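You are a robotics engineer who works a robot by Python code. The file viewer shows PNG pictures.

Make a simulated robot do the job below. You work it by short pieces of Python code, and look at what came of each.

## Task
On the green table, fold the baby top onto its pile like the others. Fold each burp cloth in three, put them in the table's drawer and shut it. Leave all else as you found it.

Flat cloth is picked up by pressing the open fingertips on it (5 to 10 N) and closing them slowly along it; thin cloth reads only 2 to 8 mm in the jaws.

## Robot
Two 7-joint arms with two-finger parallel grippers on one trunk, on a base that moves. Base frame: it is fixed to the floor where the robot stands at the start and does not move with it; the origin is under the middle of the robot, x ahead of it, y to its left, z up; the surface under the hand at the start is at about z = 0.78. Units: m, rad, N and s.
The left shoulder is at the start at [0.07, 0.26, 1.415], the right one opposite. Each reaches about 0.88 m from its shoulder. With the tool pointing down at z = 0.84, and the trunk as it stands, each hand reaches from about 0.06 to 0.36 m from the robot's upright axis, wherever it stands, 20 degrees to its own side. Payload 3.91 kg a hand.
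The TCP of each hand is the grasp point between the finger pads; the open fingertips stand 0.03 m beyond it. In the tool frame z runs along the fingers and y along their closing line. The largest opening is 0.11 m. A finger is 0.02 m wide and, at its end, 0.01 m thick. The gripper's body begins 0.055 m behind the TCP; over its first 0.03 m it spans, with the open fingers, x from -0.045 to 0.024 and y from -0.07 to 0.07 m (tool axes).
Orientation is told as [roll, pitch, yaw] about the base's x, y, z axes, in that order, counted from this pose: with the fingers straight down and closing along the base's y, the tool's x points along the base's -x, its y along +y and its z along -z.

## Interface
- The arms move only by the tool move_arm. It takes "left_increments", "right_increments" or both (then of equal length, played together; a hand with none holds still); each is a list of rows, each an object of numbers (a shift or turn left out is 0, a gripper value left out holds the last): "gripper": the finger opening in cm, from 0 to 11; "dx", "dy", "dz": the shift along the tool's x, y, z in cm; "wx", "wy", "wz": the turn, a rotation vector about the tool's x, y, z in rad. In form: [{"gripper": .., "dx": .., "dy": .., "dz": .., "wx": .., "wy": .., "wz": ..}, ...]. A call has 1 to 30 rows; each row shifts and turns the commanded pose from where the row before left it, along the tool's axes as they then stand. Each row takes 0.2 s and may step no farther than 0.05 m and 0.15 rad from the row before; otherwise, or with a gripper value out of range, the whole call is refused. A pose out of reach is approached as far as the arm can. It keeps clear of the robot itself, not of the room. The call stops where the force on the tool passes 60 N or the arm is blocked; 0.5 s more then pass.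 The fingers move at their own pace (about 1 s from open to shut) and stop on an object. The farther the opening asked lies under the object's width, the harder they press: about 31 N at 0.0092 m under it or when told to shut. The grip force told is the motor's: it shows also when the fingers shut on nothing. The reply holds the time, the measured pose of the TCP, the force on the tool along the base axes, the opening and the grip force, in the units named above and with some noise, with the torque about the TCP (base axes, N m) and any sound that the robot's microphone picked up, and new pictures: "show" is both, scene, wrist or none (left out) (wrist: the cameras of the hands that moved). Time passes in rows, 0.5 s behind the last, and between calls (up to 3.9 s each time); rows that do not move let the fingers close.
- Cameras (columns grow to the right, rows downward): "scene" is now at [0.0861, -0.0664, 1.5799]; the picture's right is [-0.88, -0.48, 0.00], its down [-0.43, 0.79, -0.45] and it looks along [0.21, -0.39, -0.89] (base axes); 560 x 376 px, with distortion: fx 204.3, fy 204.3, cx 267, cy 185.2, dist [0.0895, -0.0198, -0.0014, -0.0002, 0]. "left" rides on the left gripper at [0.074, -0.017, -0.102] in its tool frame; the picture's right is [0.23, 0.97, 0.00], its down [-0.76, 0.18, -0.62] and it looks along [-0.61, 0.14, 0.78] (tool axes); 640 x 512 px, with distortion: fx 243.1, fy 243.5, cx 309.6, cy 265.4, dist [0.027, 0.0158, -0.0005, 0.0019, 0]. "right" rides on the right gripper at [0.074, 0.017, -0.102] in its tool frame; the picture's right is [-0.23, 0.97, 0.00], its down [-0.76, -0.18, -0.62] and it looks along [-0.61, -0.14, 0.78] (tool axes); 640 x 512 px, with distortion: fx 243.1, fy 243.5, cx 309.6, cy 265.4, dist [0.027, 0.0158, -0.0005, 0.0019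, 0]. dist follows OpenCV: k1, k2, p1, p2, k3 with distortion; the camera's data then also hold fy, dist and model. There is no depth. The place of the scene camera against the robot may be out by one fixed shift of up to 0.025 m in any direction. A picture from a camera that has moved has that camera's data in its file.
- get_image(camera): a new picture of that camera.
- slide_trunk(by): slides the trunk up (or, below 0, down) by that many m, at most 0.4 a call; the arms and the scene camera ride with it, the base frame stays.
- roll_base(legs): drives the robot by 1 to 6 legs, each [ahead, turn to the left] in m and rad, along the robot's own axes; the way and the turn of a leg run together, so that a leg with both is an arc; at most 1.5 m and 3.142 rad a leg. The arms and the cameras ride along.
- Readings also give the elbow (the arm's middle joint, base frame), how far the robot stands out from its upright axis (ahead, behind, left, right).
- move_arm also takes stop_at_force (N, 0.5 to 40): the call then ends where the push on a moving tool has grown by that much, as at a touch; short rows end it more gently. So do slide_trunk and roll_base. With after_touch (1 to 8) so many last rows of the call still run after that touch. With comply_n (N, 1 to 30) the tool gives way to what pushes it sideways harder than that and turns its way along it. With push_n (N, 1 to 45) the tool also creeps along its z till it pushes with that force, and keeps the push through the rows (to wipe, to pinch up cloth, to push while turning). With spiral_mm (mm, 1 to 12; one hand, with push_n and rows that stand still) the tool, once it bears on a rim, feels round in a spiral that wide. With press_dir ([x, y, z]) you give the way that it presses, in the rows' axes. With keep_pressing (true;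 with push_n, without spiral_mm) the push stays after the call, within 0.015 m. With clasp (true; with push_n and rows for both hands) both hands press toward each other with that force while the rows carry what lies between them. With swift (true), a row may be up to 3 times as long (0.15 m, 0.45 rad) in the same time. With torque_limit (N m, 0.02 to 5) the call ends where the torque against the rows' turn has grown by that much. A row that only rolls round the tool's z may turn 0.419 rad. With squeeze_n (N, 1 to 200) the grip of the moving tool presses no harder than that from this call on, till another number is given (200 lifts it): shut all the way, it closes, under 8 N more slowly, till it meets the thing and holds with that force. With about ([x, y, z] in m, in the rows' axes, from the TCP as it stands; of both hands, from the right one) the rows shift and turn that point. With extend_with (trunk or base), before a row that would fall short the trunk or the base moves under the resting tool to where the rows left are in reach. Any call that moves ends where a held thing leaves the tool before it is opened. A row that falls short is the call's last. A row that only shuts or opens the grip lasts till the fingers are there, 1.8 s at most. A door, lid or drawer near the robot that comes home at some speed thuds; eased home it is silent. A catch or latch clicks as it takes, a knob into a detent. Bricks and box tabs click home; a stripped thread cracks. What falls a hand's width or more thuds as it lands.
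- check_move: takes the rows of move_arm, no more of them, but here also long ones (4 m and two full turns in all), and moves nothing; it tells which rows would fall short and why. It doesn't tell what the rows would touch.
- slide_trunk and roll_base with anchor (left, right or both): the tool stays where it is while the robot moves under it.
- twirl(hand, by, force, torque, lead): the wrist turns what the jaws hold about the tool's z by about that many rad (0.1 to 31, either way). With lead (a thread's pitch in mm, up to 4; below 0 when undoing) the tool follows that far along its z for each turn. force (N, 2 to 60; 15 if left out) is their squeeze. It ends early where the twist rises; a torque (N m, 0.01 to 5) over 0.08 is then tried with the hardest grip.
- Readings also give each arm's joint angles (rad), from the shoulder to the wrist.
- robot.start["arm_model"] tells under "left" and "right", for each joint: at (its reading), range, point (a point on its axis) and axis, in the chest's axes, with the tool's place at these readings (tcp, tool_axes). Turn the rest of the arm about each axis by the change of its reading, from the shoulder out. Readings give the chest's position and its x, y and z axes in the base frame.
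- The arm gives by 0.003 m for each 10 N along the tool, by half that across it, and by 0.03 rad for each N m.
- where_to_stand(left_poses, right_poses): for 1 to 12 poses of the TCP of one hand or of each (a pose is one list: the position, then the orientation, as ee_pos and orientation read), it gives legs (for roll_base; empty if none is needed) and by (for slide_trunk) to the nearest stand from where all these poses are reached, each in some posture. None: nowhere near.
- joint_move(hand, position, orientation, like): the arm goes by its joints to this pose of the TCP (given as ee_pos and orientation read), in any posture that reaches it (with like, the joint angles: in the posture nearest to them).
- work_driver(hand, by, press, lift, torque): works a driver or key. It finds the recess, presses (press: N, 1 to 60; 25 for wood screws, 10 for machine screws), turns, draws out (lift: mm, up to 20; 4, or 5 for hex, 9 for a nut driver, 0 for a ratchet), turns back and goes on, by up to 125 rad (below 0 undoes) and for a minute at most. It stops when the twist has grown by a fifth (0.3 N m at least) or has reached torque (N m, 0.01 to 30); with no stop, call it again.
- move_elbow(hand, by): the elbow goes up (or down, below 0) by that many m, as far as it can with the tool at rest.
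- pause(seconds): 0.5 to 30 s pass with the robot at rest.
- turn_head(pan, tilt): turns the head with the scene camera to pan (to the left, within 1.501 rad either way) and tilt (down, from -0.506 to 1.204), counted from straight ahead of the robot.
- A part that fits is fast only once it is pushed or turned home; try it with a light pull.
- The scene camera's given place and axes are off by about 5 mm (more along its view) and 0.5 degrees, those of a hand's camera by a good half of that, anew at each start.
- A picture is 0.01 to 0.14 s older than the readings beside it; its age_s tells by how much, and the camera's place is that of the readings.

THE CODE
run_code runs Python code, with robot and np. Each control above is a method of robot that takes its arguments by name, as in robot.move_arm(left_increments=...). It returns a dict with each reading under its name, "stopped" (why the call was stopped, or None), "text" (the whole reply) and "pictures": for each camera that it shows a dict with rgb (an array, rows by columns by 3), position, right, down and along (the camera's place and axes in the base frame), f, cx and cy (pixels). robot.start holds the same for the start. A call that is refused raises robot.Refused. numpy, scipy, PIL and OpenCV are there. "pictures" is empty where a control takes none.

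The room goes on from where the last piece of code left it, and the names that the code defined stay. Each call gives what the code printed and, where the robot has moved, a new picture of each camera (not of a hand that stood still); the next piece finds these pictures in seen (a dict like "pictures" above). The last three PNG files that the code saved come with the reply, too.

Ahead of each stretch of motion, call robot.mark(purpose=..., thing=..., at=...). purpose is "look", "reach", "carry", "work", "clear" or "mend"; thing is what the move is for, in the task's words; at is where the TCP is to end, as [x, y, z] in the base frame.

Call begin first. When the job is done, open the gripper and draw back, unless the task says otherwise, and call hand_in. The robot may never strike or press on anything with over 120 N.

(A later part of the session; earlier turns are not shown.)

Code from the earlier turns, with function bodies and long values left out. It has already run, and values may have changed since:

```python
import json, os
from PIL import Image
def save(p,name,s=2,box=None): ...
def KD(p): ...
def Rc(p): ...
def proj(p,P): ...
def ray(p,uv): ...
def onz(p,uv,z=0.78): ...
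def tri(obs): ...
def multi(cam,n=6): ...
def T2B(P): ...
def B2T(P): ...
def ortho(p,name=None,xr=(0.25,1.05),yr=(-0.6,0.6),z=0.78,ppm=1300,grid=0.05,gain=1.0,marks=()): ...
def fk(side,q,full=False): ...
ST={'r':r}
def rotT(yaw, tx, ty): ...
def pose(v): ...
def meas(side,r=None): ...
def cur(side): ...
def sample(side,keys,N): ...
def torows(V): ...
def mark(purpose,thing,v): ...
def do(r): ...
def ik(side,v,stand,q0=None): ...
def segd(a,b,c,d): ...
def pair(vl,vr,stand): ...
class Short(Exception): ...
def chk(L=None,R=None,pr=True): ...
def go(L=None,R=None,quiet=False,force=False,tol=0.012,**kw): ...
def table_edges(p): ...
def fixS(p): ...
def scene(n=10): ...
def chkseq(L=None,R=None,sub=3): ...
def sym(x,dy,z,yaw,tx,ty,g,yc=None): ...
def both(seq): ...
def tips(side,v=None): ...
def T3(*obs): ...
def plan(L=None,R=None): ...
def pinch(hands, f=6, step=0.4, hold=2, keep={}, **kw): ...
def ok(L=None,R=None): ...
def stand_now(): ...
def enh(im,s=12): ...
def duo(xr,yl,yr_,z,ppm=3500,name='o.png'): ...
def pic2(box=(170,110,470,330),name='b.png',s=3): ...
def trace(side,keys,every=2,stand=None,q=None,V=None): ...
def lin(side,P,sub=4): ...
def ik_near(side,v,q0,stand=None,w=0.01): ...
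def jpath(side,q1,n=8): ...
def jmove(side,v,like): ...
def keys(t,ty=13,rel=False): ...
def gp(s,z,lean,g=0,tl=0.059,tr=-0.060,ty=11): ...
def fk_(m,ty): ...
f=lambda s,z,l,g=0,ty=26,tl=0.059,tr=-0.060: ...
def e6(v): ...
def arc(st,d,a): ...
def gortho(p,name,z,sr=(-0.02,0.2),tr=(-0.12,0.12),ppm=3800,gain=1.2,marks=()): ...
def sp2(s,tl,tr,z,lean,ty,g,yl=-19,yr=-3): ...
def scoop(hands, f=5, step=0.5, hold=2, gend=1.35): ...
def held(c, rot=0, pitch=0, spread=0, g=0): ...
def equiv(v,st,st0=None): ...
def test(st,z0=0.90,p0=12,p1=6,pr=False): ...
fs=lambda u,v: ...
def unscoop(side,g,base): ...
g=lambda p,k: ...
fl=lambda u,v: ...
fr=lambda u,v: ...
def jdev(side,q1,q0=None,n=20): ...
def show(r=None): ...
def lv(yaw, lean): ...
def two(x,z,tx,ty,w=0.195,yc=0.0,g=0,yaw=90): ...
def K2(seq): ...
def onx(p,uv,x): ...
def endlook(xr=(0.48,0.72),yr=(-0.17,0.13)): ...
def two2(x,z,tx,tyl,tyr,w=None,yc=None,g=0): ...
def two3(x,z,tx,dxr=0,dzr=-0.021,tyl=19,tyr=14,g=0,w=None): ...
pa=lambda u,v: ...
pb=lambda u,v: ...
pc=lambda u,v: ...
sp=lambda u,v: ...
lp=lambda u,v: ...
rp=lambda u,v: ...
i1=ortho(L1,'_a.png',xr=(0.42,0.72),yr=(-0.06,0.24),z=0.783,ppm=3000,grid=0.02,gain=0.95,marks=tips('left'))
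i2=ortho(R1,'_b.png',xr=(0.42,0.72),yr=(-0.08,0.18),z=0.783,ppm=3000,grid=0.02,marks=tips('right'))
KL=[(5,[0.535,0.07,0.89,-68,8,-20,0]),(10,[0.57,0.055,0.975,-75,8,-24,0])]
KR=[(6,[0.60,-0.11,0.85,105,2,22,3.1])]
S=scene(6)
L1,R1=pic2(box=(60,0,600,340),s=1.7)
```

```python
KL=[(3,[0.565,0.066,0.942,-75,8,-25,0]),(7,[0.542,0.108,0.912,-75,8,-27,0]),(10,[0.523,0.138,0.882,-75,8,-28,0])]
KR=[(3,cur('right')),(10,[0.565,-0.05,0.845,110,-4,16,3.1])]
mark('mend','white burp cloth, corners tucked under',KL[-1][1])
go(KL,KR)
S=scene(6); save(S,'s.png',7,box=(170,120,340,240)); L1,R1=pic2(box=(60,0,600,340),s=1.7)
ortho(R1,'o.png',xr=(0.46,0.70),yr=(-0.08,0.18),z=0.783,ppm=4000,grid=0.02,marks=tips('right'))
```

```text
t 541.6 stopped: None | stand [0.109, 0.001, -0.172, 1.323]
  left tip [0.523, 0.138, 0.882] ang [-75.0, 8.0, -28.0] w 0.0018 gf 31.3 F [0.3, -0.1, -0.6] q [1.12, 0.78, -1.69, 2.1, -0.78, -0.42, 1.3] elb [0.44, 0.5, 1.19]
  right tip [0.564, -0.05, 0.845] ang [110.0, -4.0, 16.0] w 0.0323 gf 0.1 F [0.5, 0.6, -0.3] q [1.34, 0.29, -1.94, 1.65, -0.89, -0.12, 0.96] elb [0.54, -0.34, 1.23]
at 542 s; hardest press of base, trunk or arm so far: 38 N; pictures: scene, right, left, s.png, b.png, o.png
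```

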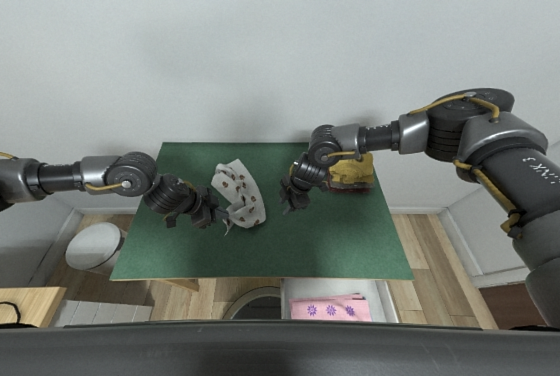

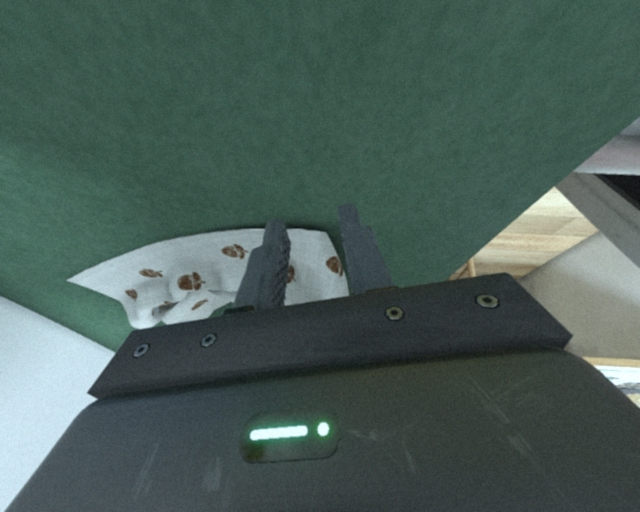

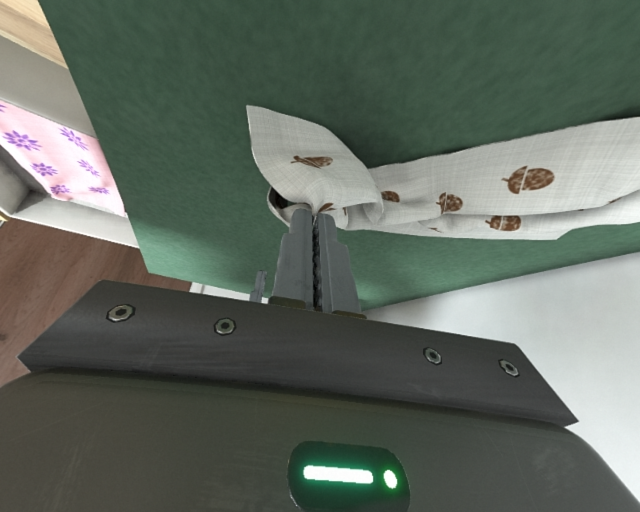

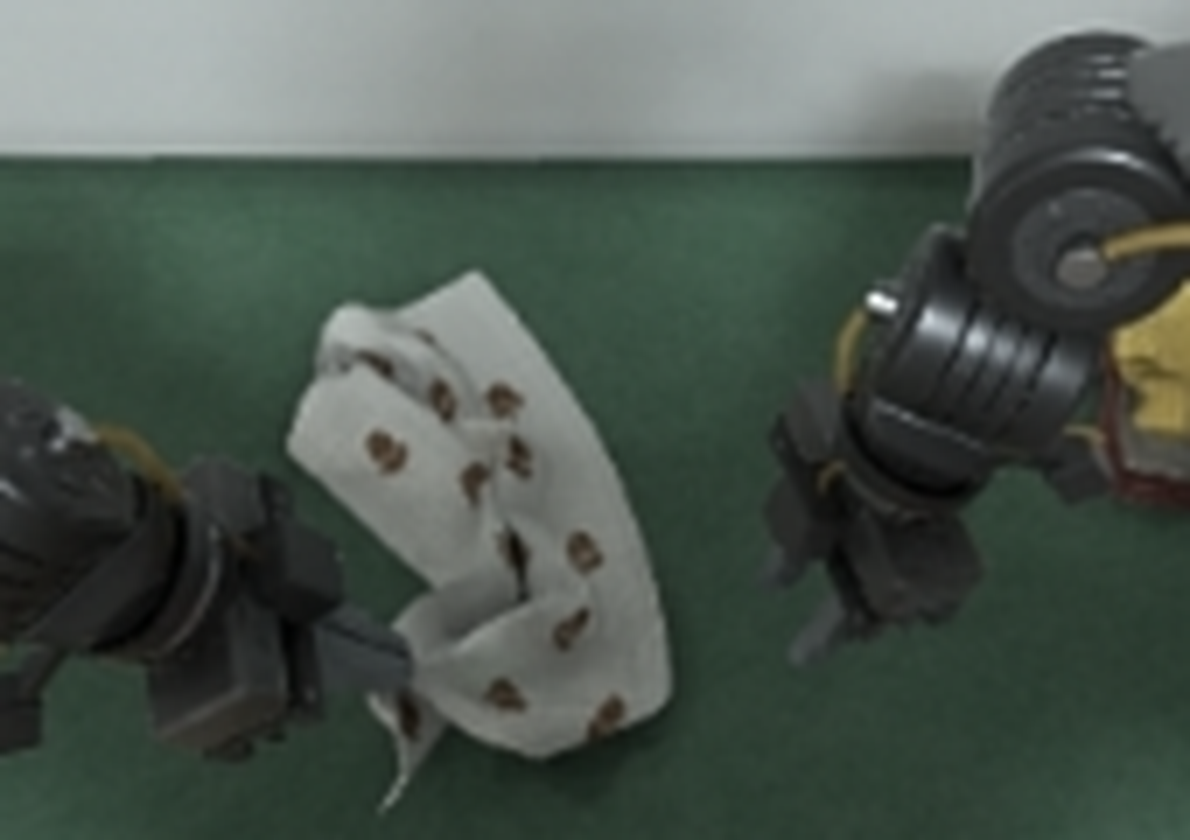

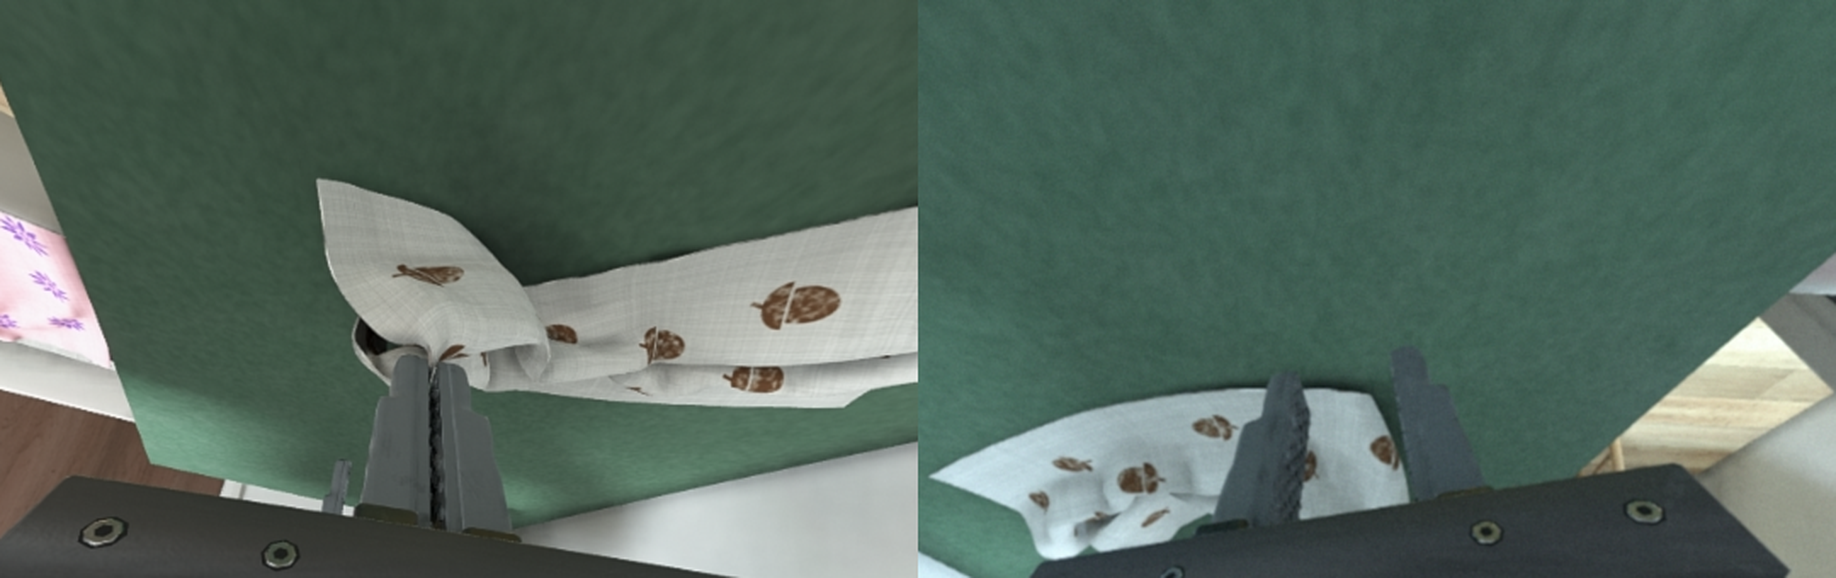

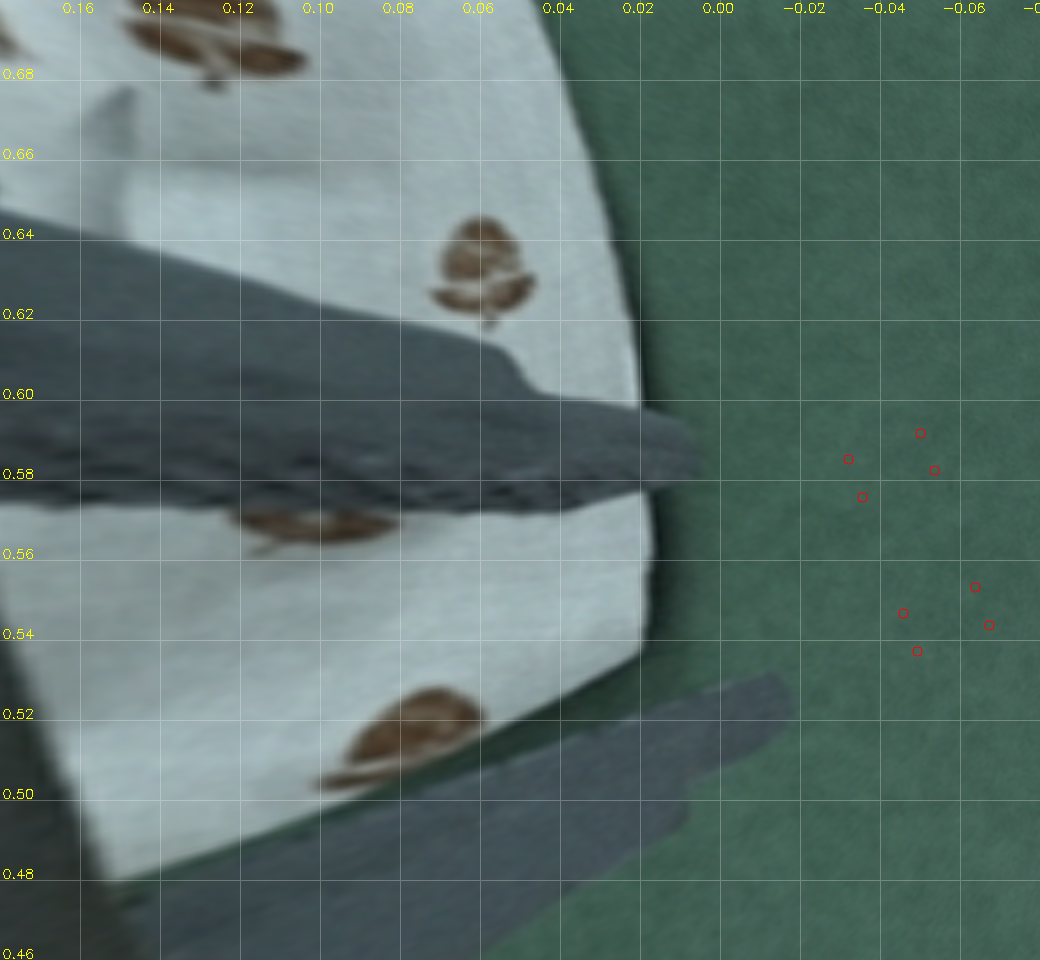

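```python
ortho(S,'o.png',xr=(0.44,0.88),yr=(-0.06,0.34),z=0.783,ppm=2500,grid=0.02,gain=1.3)
ortho(L1,'l.png',xr=(0.44,0.88),yr=(-0.06,0.34),z=0.783,ppm=2500,grid=0.02,gain=1.0)
def tract(path,t,Lr):
    t=np.array(t,float)
    for a,b in zip(path[:-1],path[1:]):
        for s in np.linspace(0,1,40):
            p=np.array(a)*(1-s)+np.array(b)*s; d=t-p; n=np.linalg.norm(d)
            if n>Lr: t=p+d/n*Lr
    return t.round(3),np.degrees(np.arctan2(d[1],d[0])).round(0)
for end in ((0.30,0.0),(0.32,-0.07),(0.355,-0.13)):
    print(end,tract([(0.523,0.138),(0.48,0.02),end],(0.76,0.19),0.34))
    KL=[(5,[0.48,0.03,0.85,-85,5,-22,0]),(11,[*end,0.815,-90,3,-20,0])]; trace('left',KL,every=11); print(ok(L=KL))
```

```text
(0.3, 0.0) (array([0.617, 0.123]), np.float64(21.0))
0 [0.52, 0.14, 0.88] [-75.0, 8.0, -28.0] [1.12, 0.78, -1.68, 2.09, -0.78, -0.42, 1.29] elb [0.44, 0.5, 1.19] err 0.000
11 [0.3, 0.0, 0.82] [-90.0, 3.0, -20.0] [0.92, 0.09, -2.0, 2.19, -1.19, -1.02, 1.92] elb [0.47, 0.27, 1.08] err 0.000
True
(0.32, -0.07) (array([0.613, 0.102]), np.float64(30.0))
0 [0.52, 0.14, 0.88] [-75.0, 8.0, -28.0] [1.12, 0.78, -1.68, 2.09, -0.78, -0.42, 1.29] elb [0.44, 0.5, 1.19] err 0.000
11 [0.32, -0.07, 0.82] [-90.0, 3.0, -20.0] [0.77, -0.0, -1.73, 1.99, -1.38, -0.97, 1.81] elb [0.44, 0.23, 1.05] err 0.000
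True
(0.355, -0.13) (array([0.618, 0.086]), np.float64(39.0))
0 [0.52, 0.14, 0.88] [-75.0, 8.0, -28.0] [1.12, 0.78, -1.68, 2.09, -0.78, -0.42, 1.29] elb [0.44, 0.5, 1.19] err 0.000
11 [0.36, -0.13, 0.82] [-90.0, 3.0, -20.0] [0.71, -0.1, -1.56, 1.75, -1.37, -0.94, 1.58] elb [0.42, 0.19, 1.04] err 0.000
True
at 542 s; hardest press of base, trunk or arm so far: 38 N; pictures: scene, o.png, l.png
```

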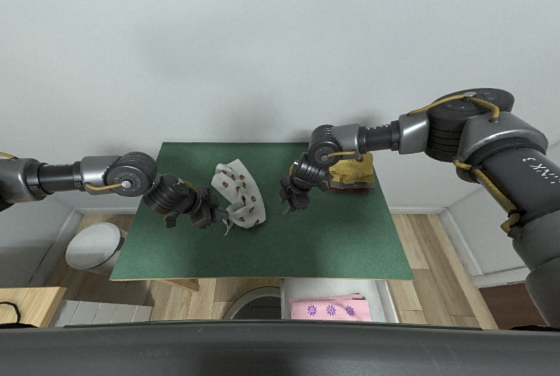

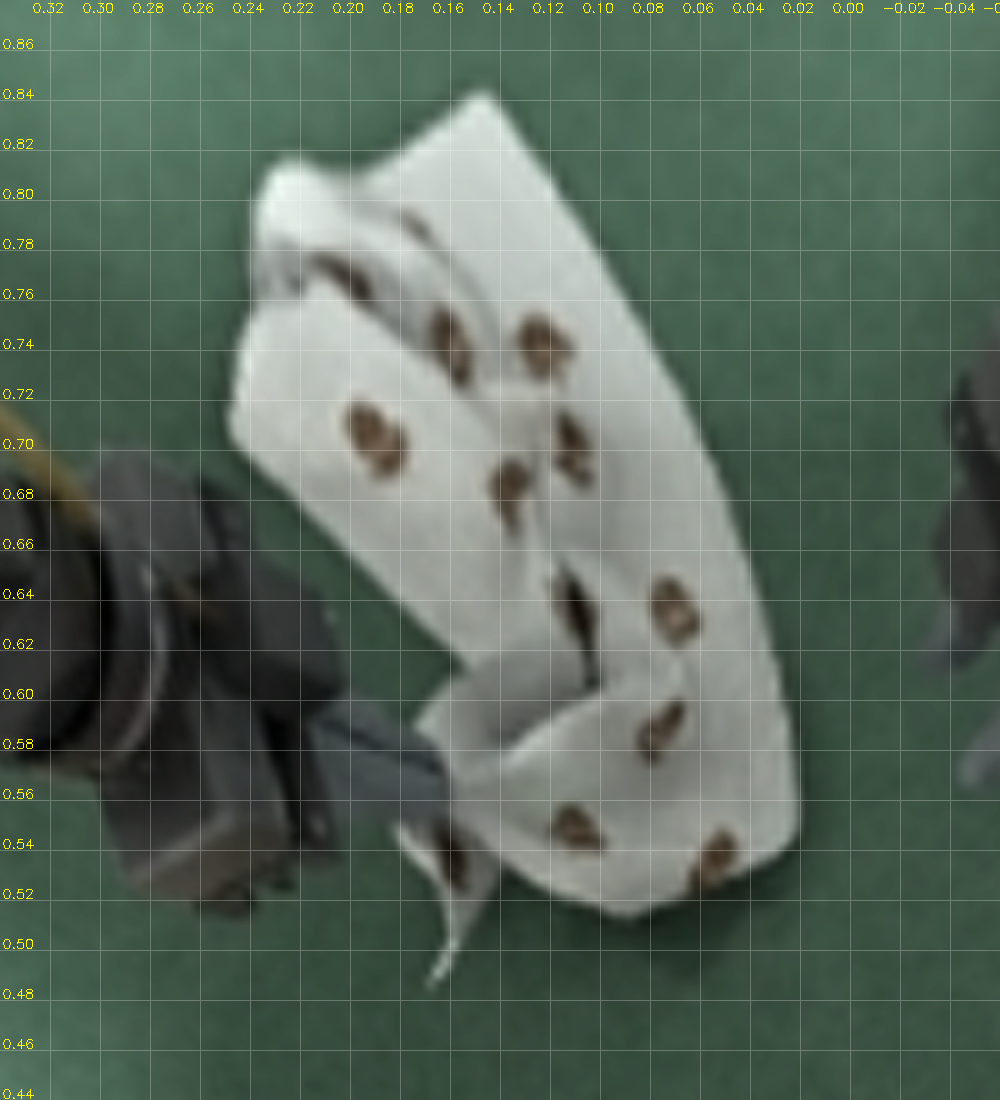

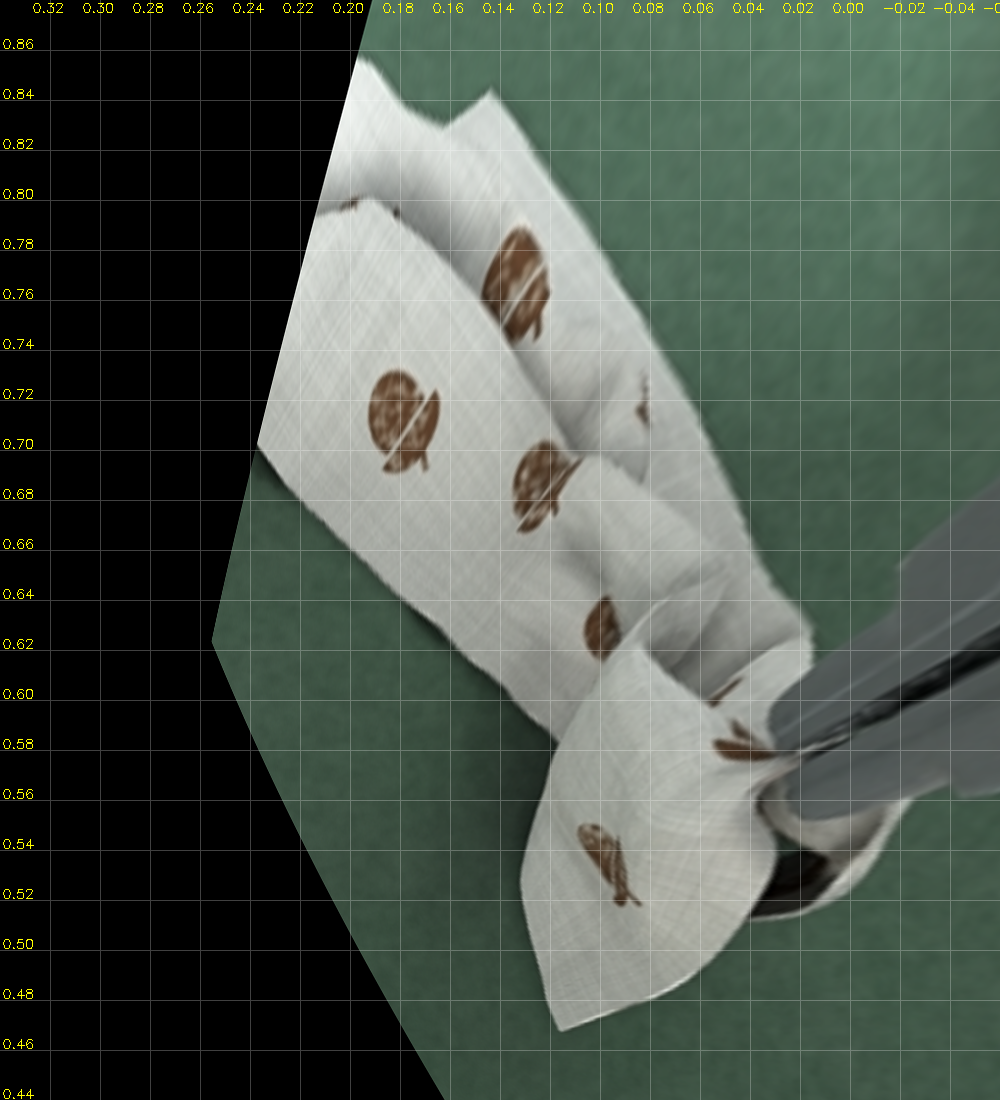

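```python
KL=[(3,[0.527,0.128,0.848,-75,8,-24,0]),(6,[0.535,0.095,0.818,-75,7,-21,0]),(9,[0.54,0.068,0.80,-75,6,-19,0])]
KR=[(6,[0.56,-0.12,0.86,100,2,20,3.1])]
mark('mend','white burp cloth, lay the corner out',KL[-1][1])
go(KL,KR)
L1=multi('left',4); save(L1,'l.png',4,box=(160,30,480,290)); ortho(L1,'o.png',xr=(0.42,0.64),yr=(0.0,0.22),z=0.783,ppm=4000,grid=0.02,gain=1.0,marks=tips('left'))
```

```text
t 544.0 stopped: None | stand [0.109, 0.001, -0.172, 1.322]
  left tip [0.54, 0.067, 0.8] ang [-75.0, 6.0, -19.0] w 0.0018 gf 31.0 F [0.1, -0.3, -0.5] q [1.06, 0.44, -1.75, 1.78, -0.86, -0.5, 1.36] elb [0.49, 0.39, 1.14]
  right tip [0.56, -0.121, 0.86] ang [100.0, 2.0, 20.0] w 0.0323 gf 0.1 F [0.1, 0.5, 0.2] q [1.34, 0.55, -1.93, 1.87, -0.8, -0.24, 1.01] elb [0.51, -0.43, 1.23]
at 544 s; hardest press of base, trunk or arm so far: 38 N; pictures: scene, right, left, l.png, o.png
```

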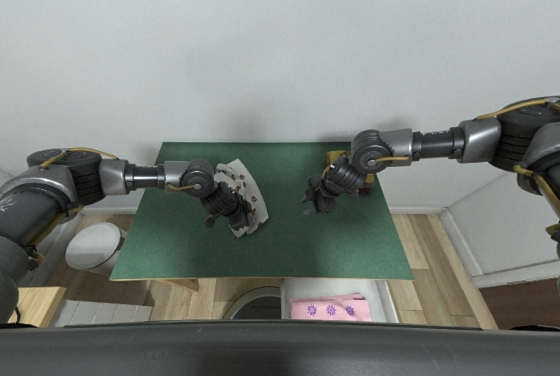

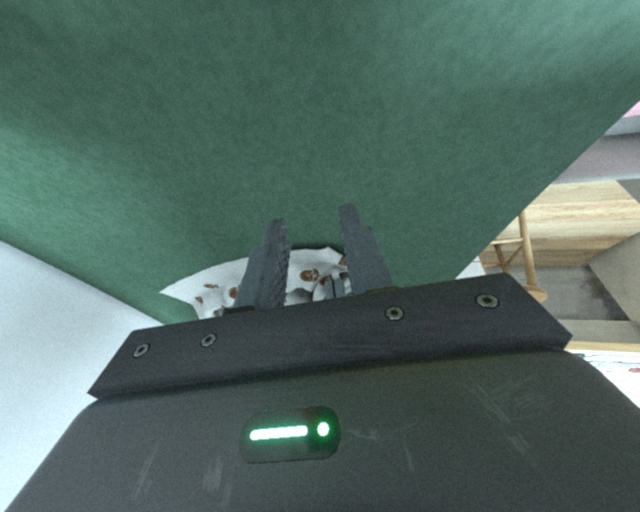

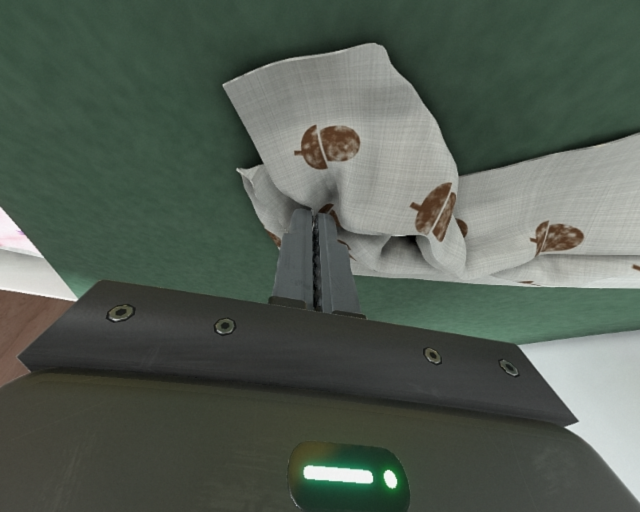

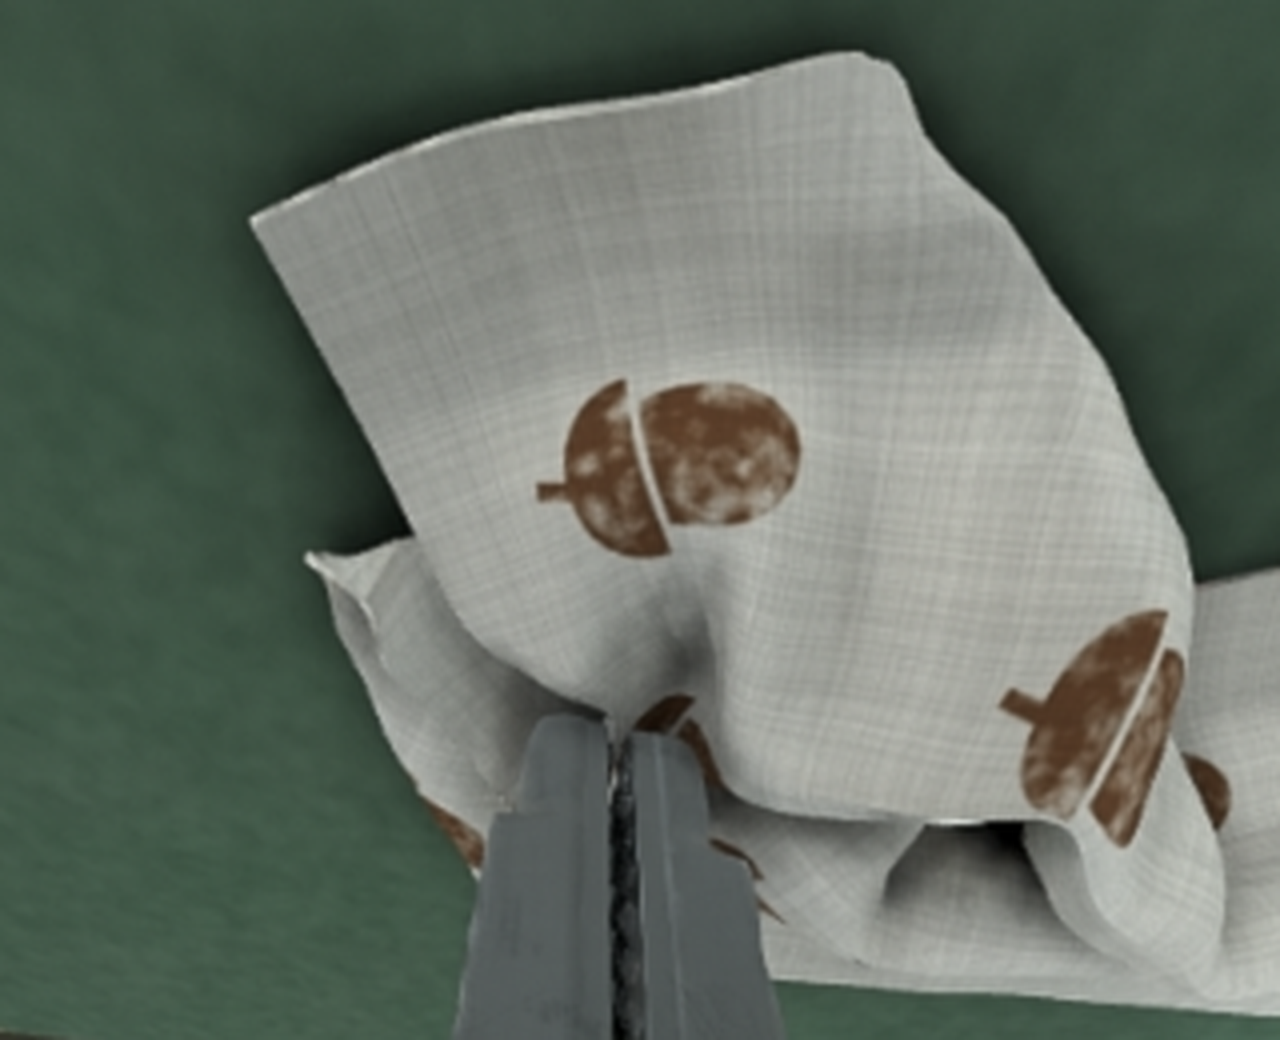

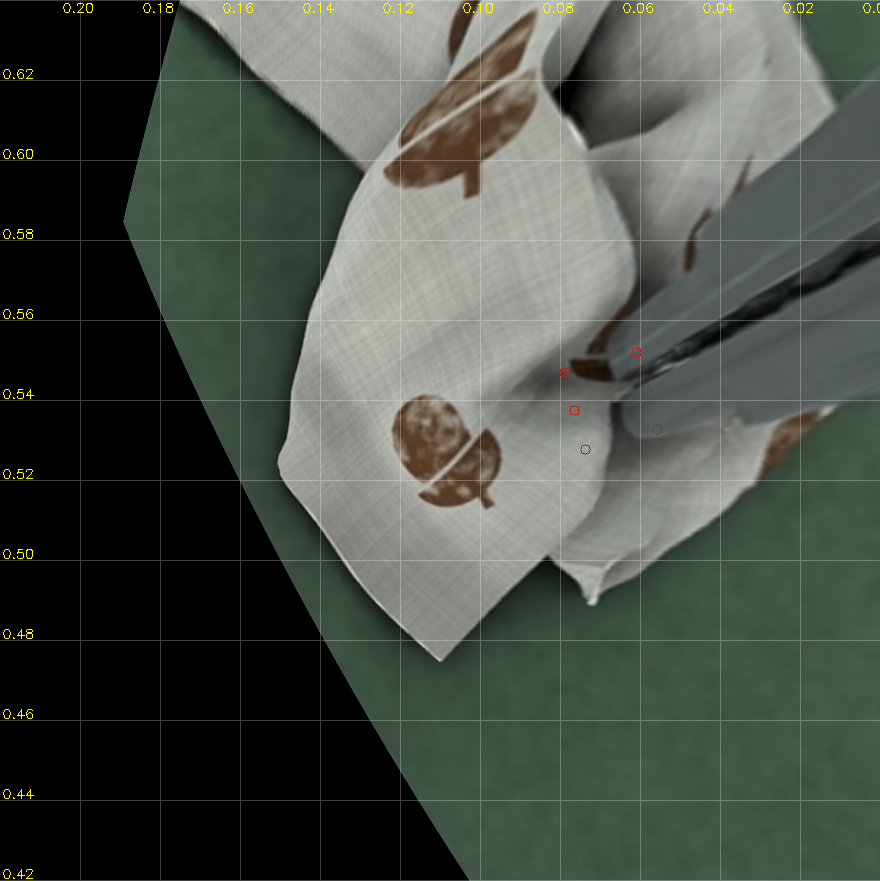

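```python
KL=[(3,[0.54,0.067,0.803,-75,6,-19,2.0]),(6,[0.528,0.08,0.835,-65,8,-15,2.8]),(9,[0.499,0.112,0.815,-49,*lv(-49,16),2.8])]
mark('reach','white burp cloth, corner',[0.499,0.112,0.7845,-49,*lv(-49,16)])
go(KL)
L1=multi('left',4); save(L1,'l.png',4,box=(160,70,480,320)); ortho(L1,'o.png',xr=(0.44,0.60),yr=(0.02,0.18),z=0.783,ppm=5000,grid=0.02,gain=1.0,marks=tips('left'))
```

```text
t 546.4 stopped: None | stand [0.109, 0.001, -0.172, 1.323]
  left tip [0.499, 0.113, 0.816] ang [-49.0, 11.0, -12.0] w 0.0268 gf 0.0 F [0.3, -0.3, -0.3] q [1.05, 0.5, -1.75, 2.0, -1.06, -0.74, 2.01] elb [0.48, 0.41, 1.14]
  right tip [0.56, -0.121, 0.86] ang [100.0, 2.0, 20.0] w 0.0323 gf 0.0 F [0.1, 0.3, 0.1] q [1.34, 0.55, -1.93, 1.86, -0.8, -0.24, 1.0] elb [0.51, -0.43, 1.23]
at 546 s; hardest press of base, trunk or arm so far: 38 N; pictures: scene, left, l.png, o.png
```

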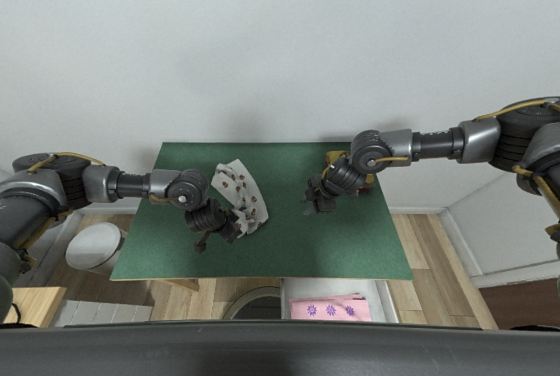

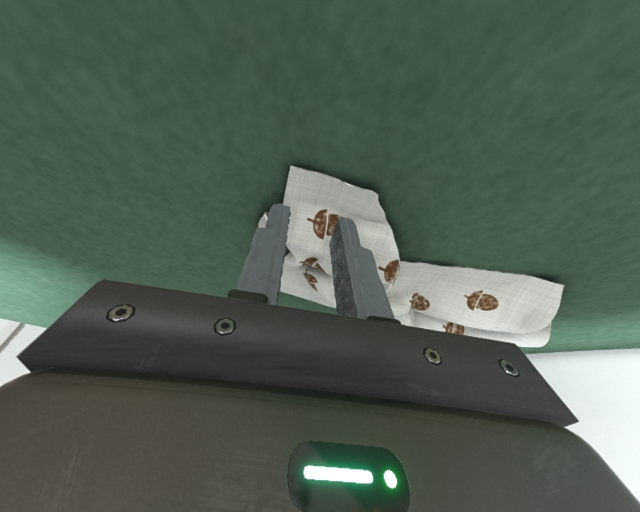

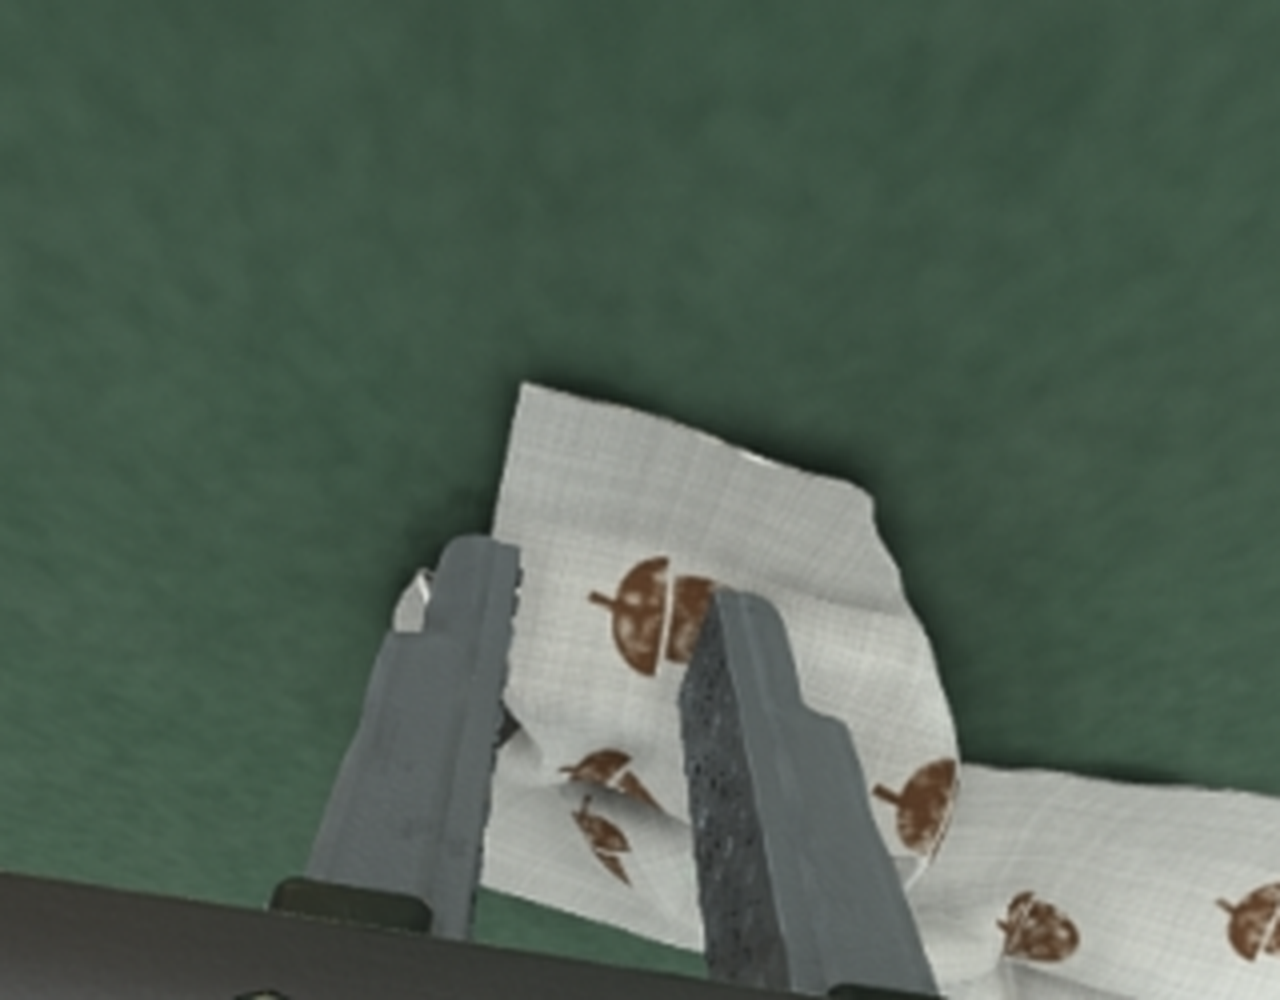

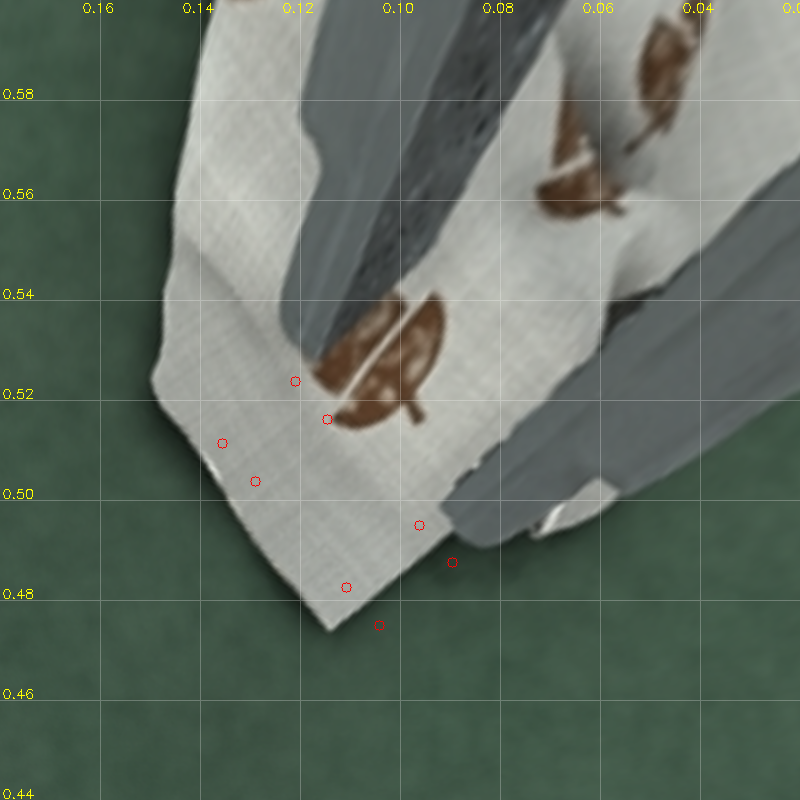

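```python
go(L=[(3,[0.4995,0.1115,0.7845,-50,*lv(-50,16),2.8])],quiet=True)
r=pinch(['left'],f=6,step=0.5,hold=1,keep={'left':(-1,-0.8)})
L1=multi('left',2); save(L1,'l.png',4,box=(170,90,470,320))
```

```text
t 549.0 stopped: None | stand [0.109, 0.001, -0.172, 1.323]
  left tip [0.492, 0.104, 0.784] ang [-50.0, 10.0, -12.0] w 0.0023 gf 31.0 F [1.4, 1.5, 7.3] q [0.97, 0.48, -1.76, 1.92, -0.96, -0.78, 1.88] elb [0.47, 0.41, 1.12]
  right tip [0.56, -0.121, 0.86] ang [100.0, 2.0, 20.0] w 0.0323 gf 0.1 F [0.0, 0.7, 0.2] q [1.34, 0.55, -1.93, 1.86, -0.8, -0.24, 1.0] elb [0.51, -0.43, 1.23]
at 549 s; hardest press of base, trunk or arm so far: 38 N; pictures: scene, left, l.png
```

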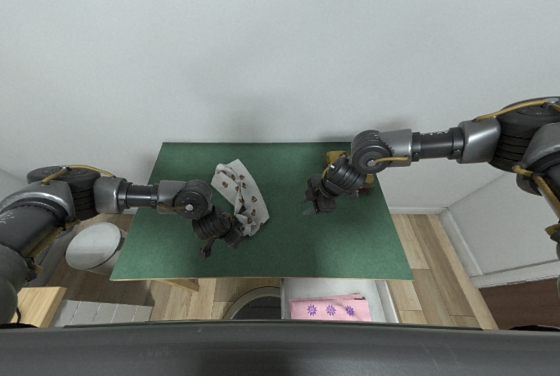

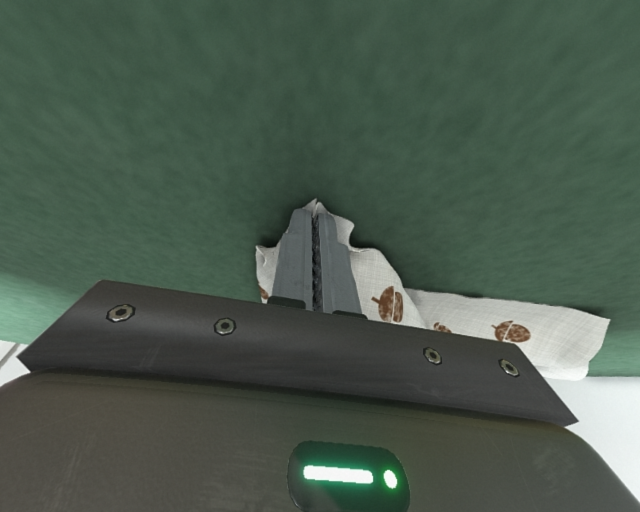

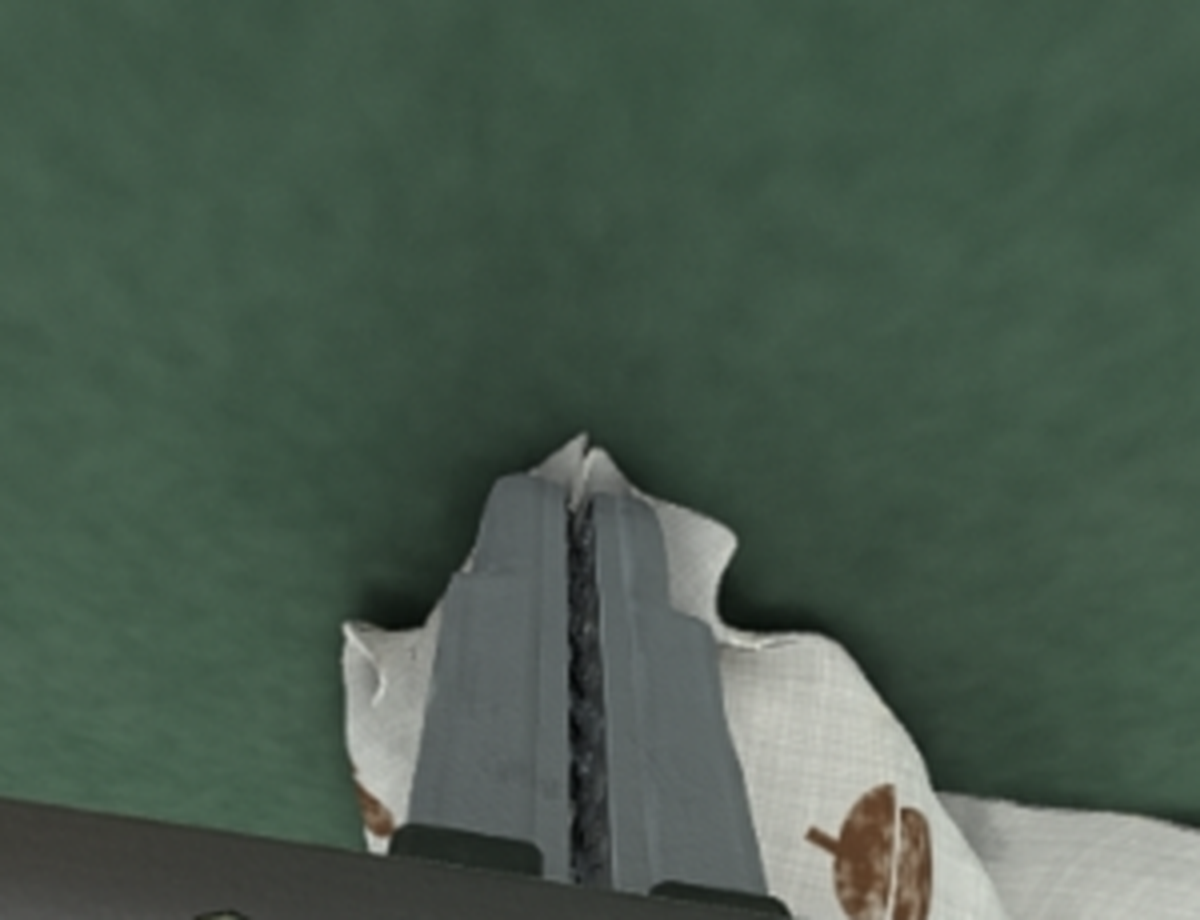

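```python
KL=[(5,[0.505,0.10,0.87,-58,8,-16,0]),(12,[0.55,0.05,1.04,-72,5,-22,0])]
mark('work','spread the white burp cloth',KL[-1][1])
go(KL)
S=scene(6); save(S,'s.png',8,box=(190,130,330,250)); L1,R1=pic2(box=(60,0,600,340),s=1.7)
```

```text
t 551.8 stopped: None | stand [0.109, 0.001, -0.172, 1.324]
  left tip [0.551, 0.048, 1.037] ang [-72.0, 5.0, -22.0] w 0.0023 gf 31.0 F [0.2, -0.1, -1.1] q [1.54, 0.44, -1.57, 2.14, -1.2, -0.16, 1.98] elb [0.54, 0.39, 1.31]
  right tip [0.56, -0.121, 0.86] ang [100.0, 2.0, 20.0] w 0.0323 gf 0.0 F [0.2, 0.6, 0.0] q [1.33, 0.55, -1.93, 1.86, -0.8, -0.24, 1.0] elb [0.51, -0.43, 1.23]
at 556 s; hardest press of base, trunk or arm so far: 38 N; pictures: scene, left, s.png, b.png
```

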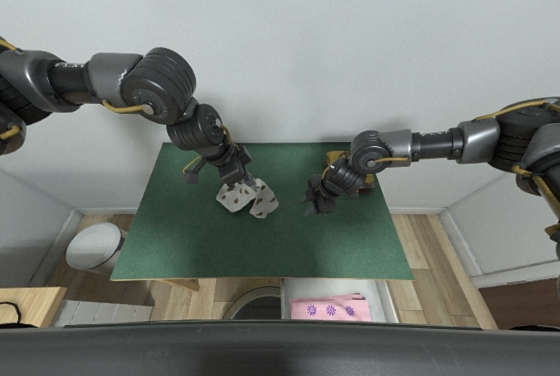

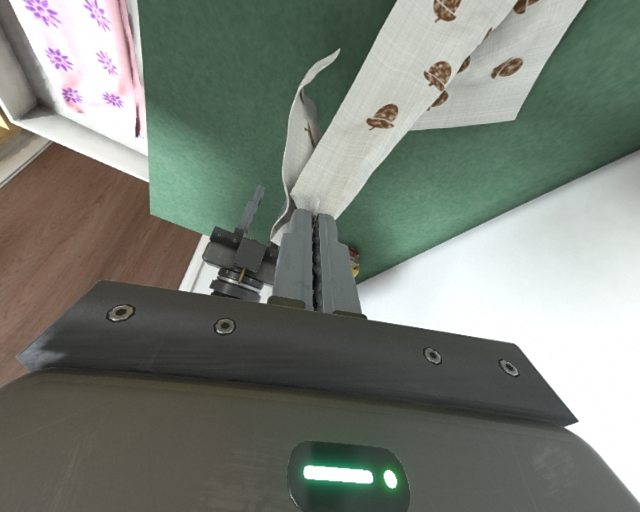

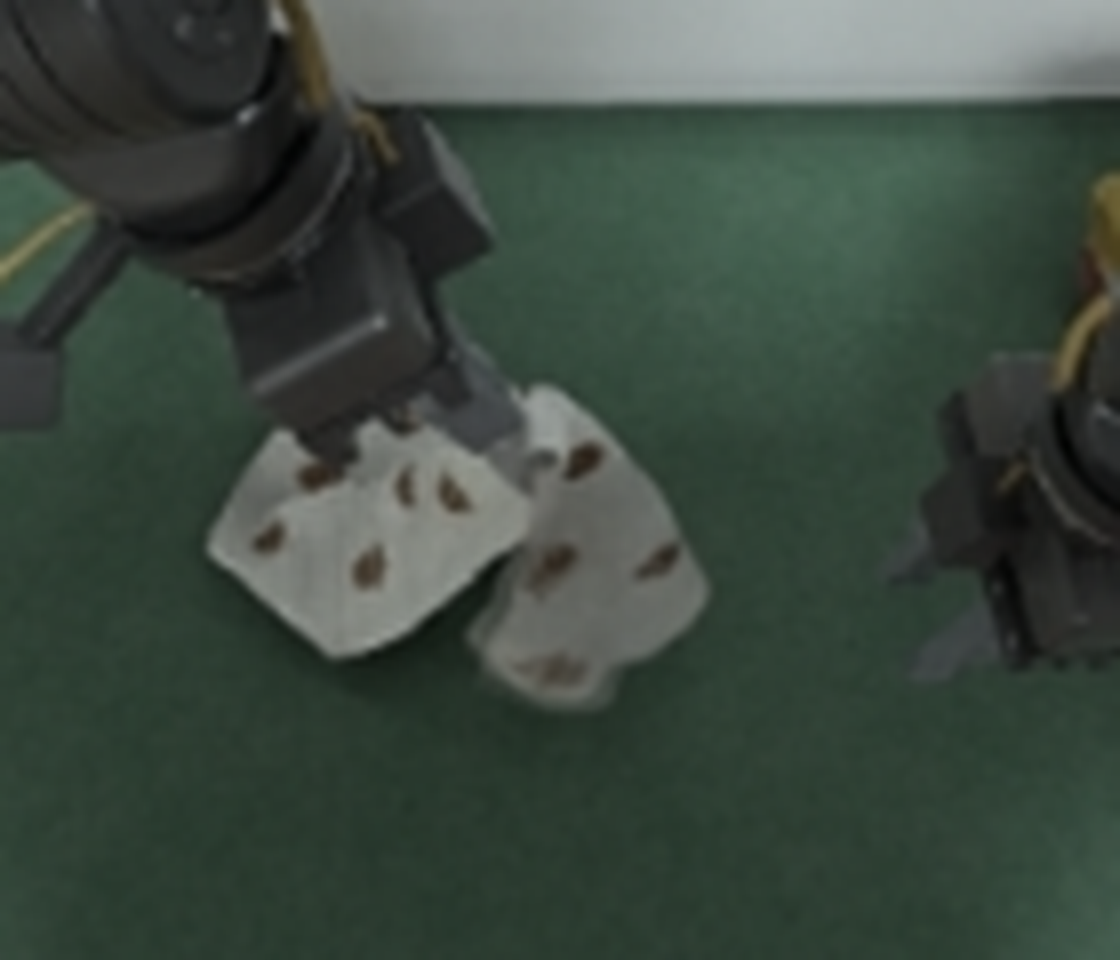

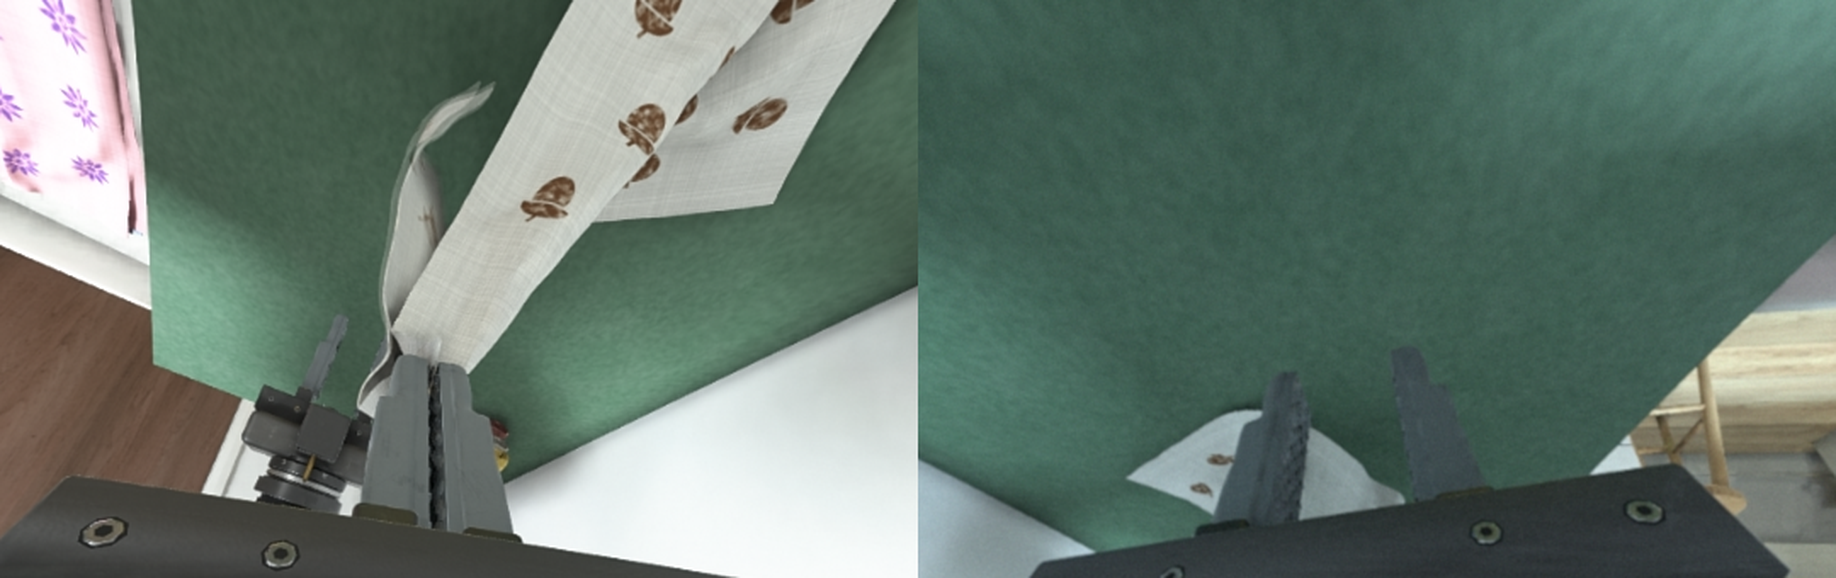

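```python
S=scene(6); L1=multi('left',3); R1=multi('right',3)
save(S,'s.png',12,box=(205,160,295,235)); save(L1,'l.png',4,box=(240,20,420,260)); save(R1,'r.png',6,box=(160,210,380,330))
```

```text
at 556 s; hardest press of base, trunk or arm so far: 38 N; pictures: s.png, l.png, r.png
```

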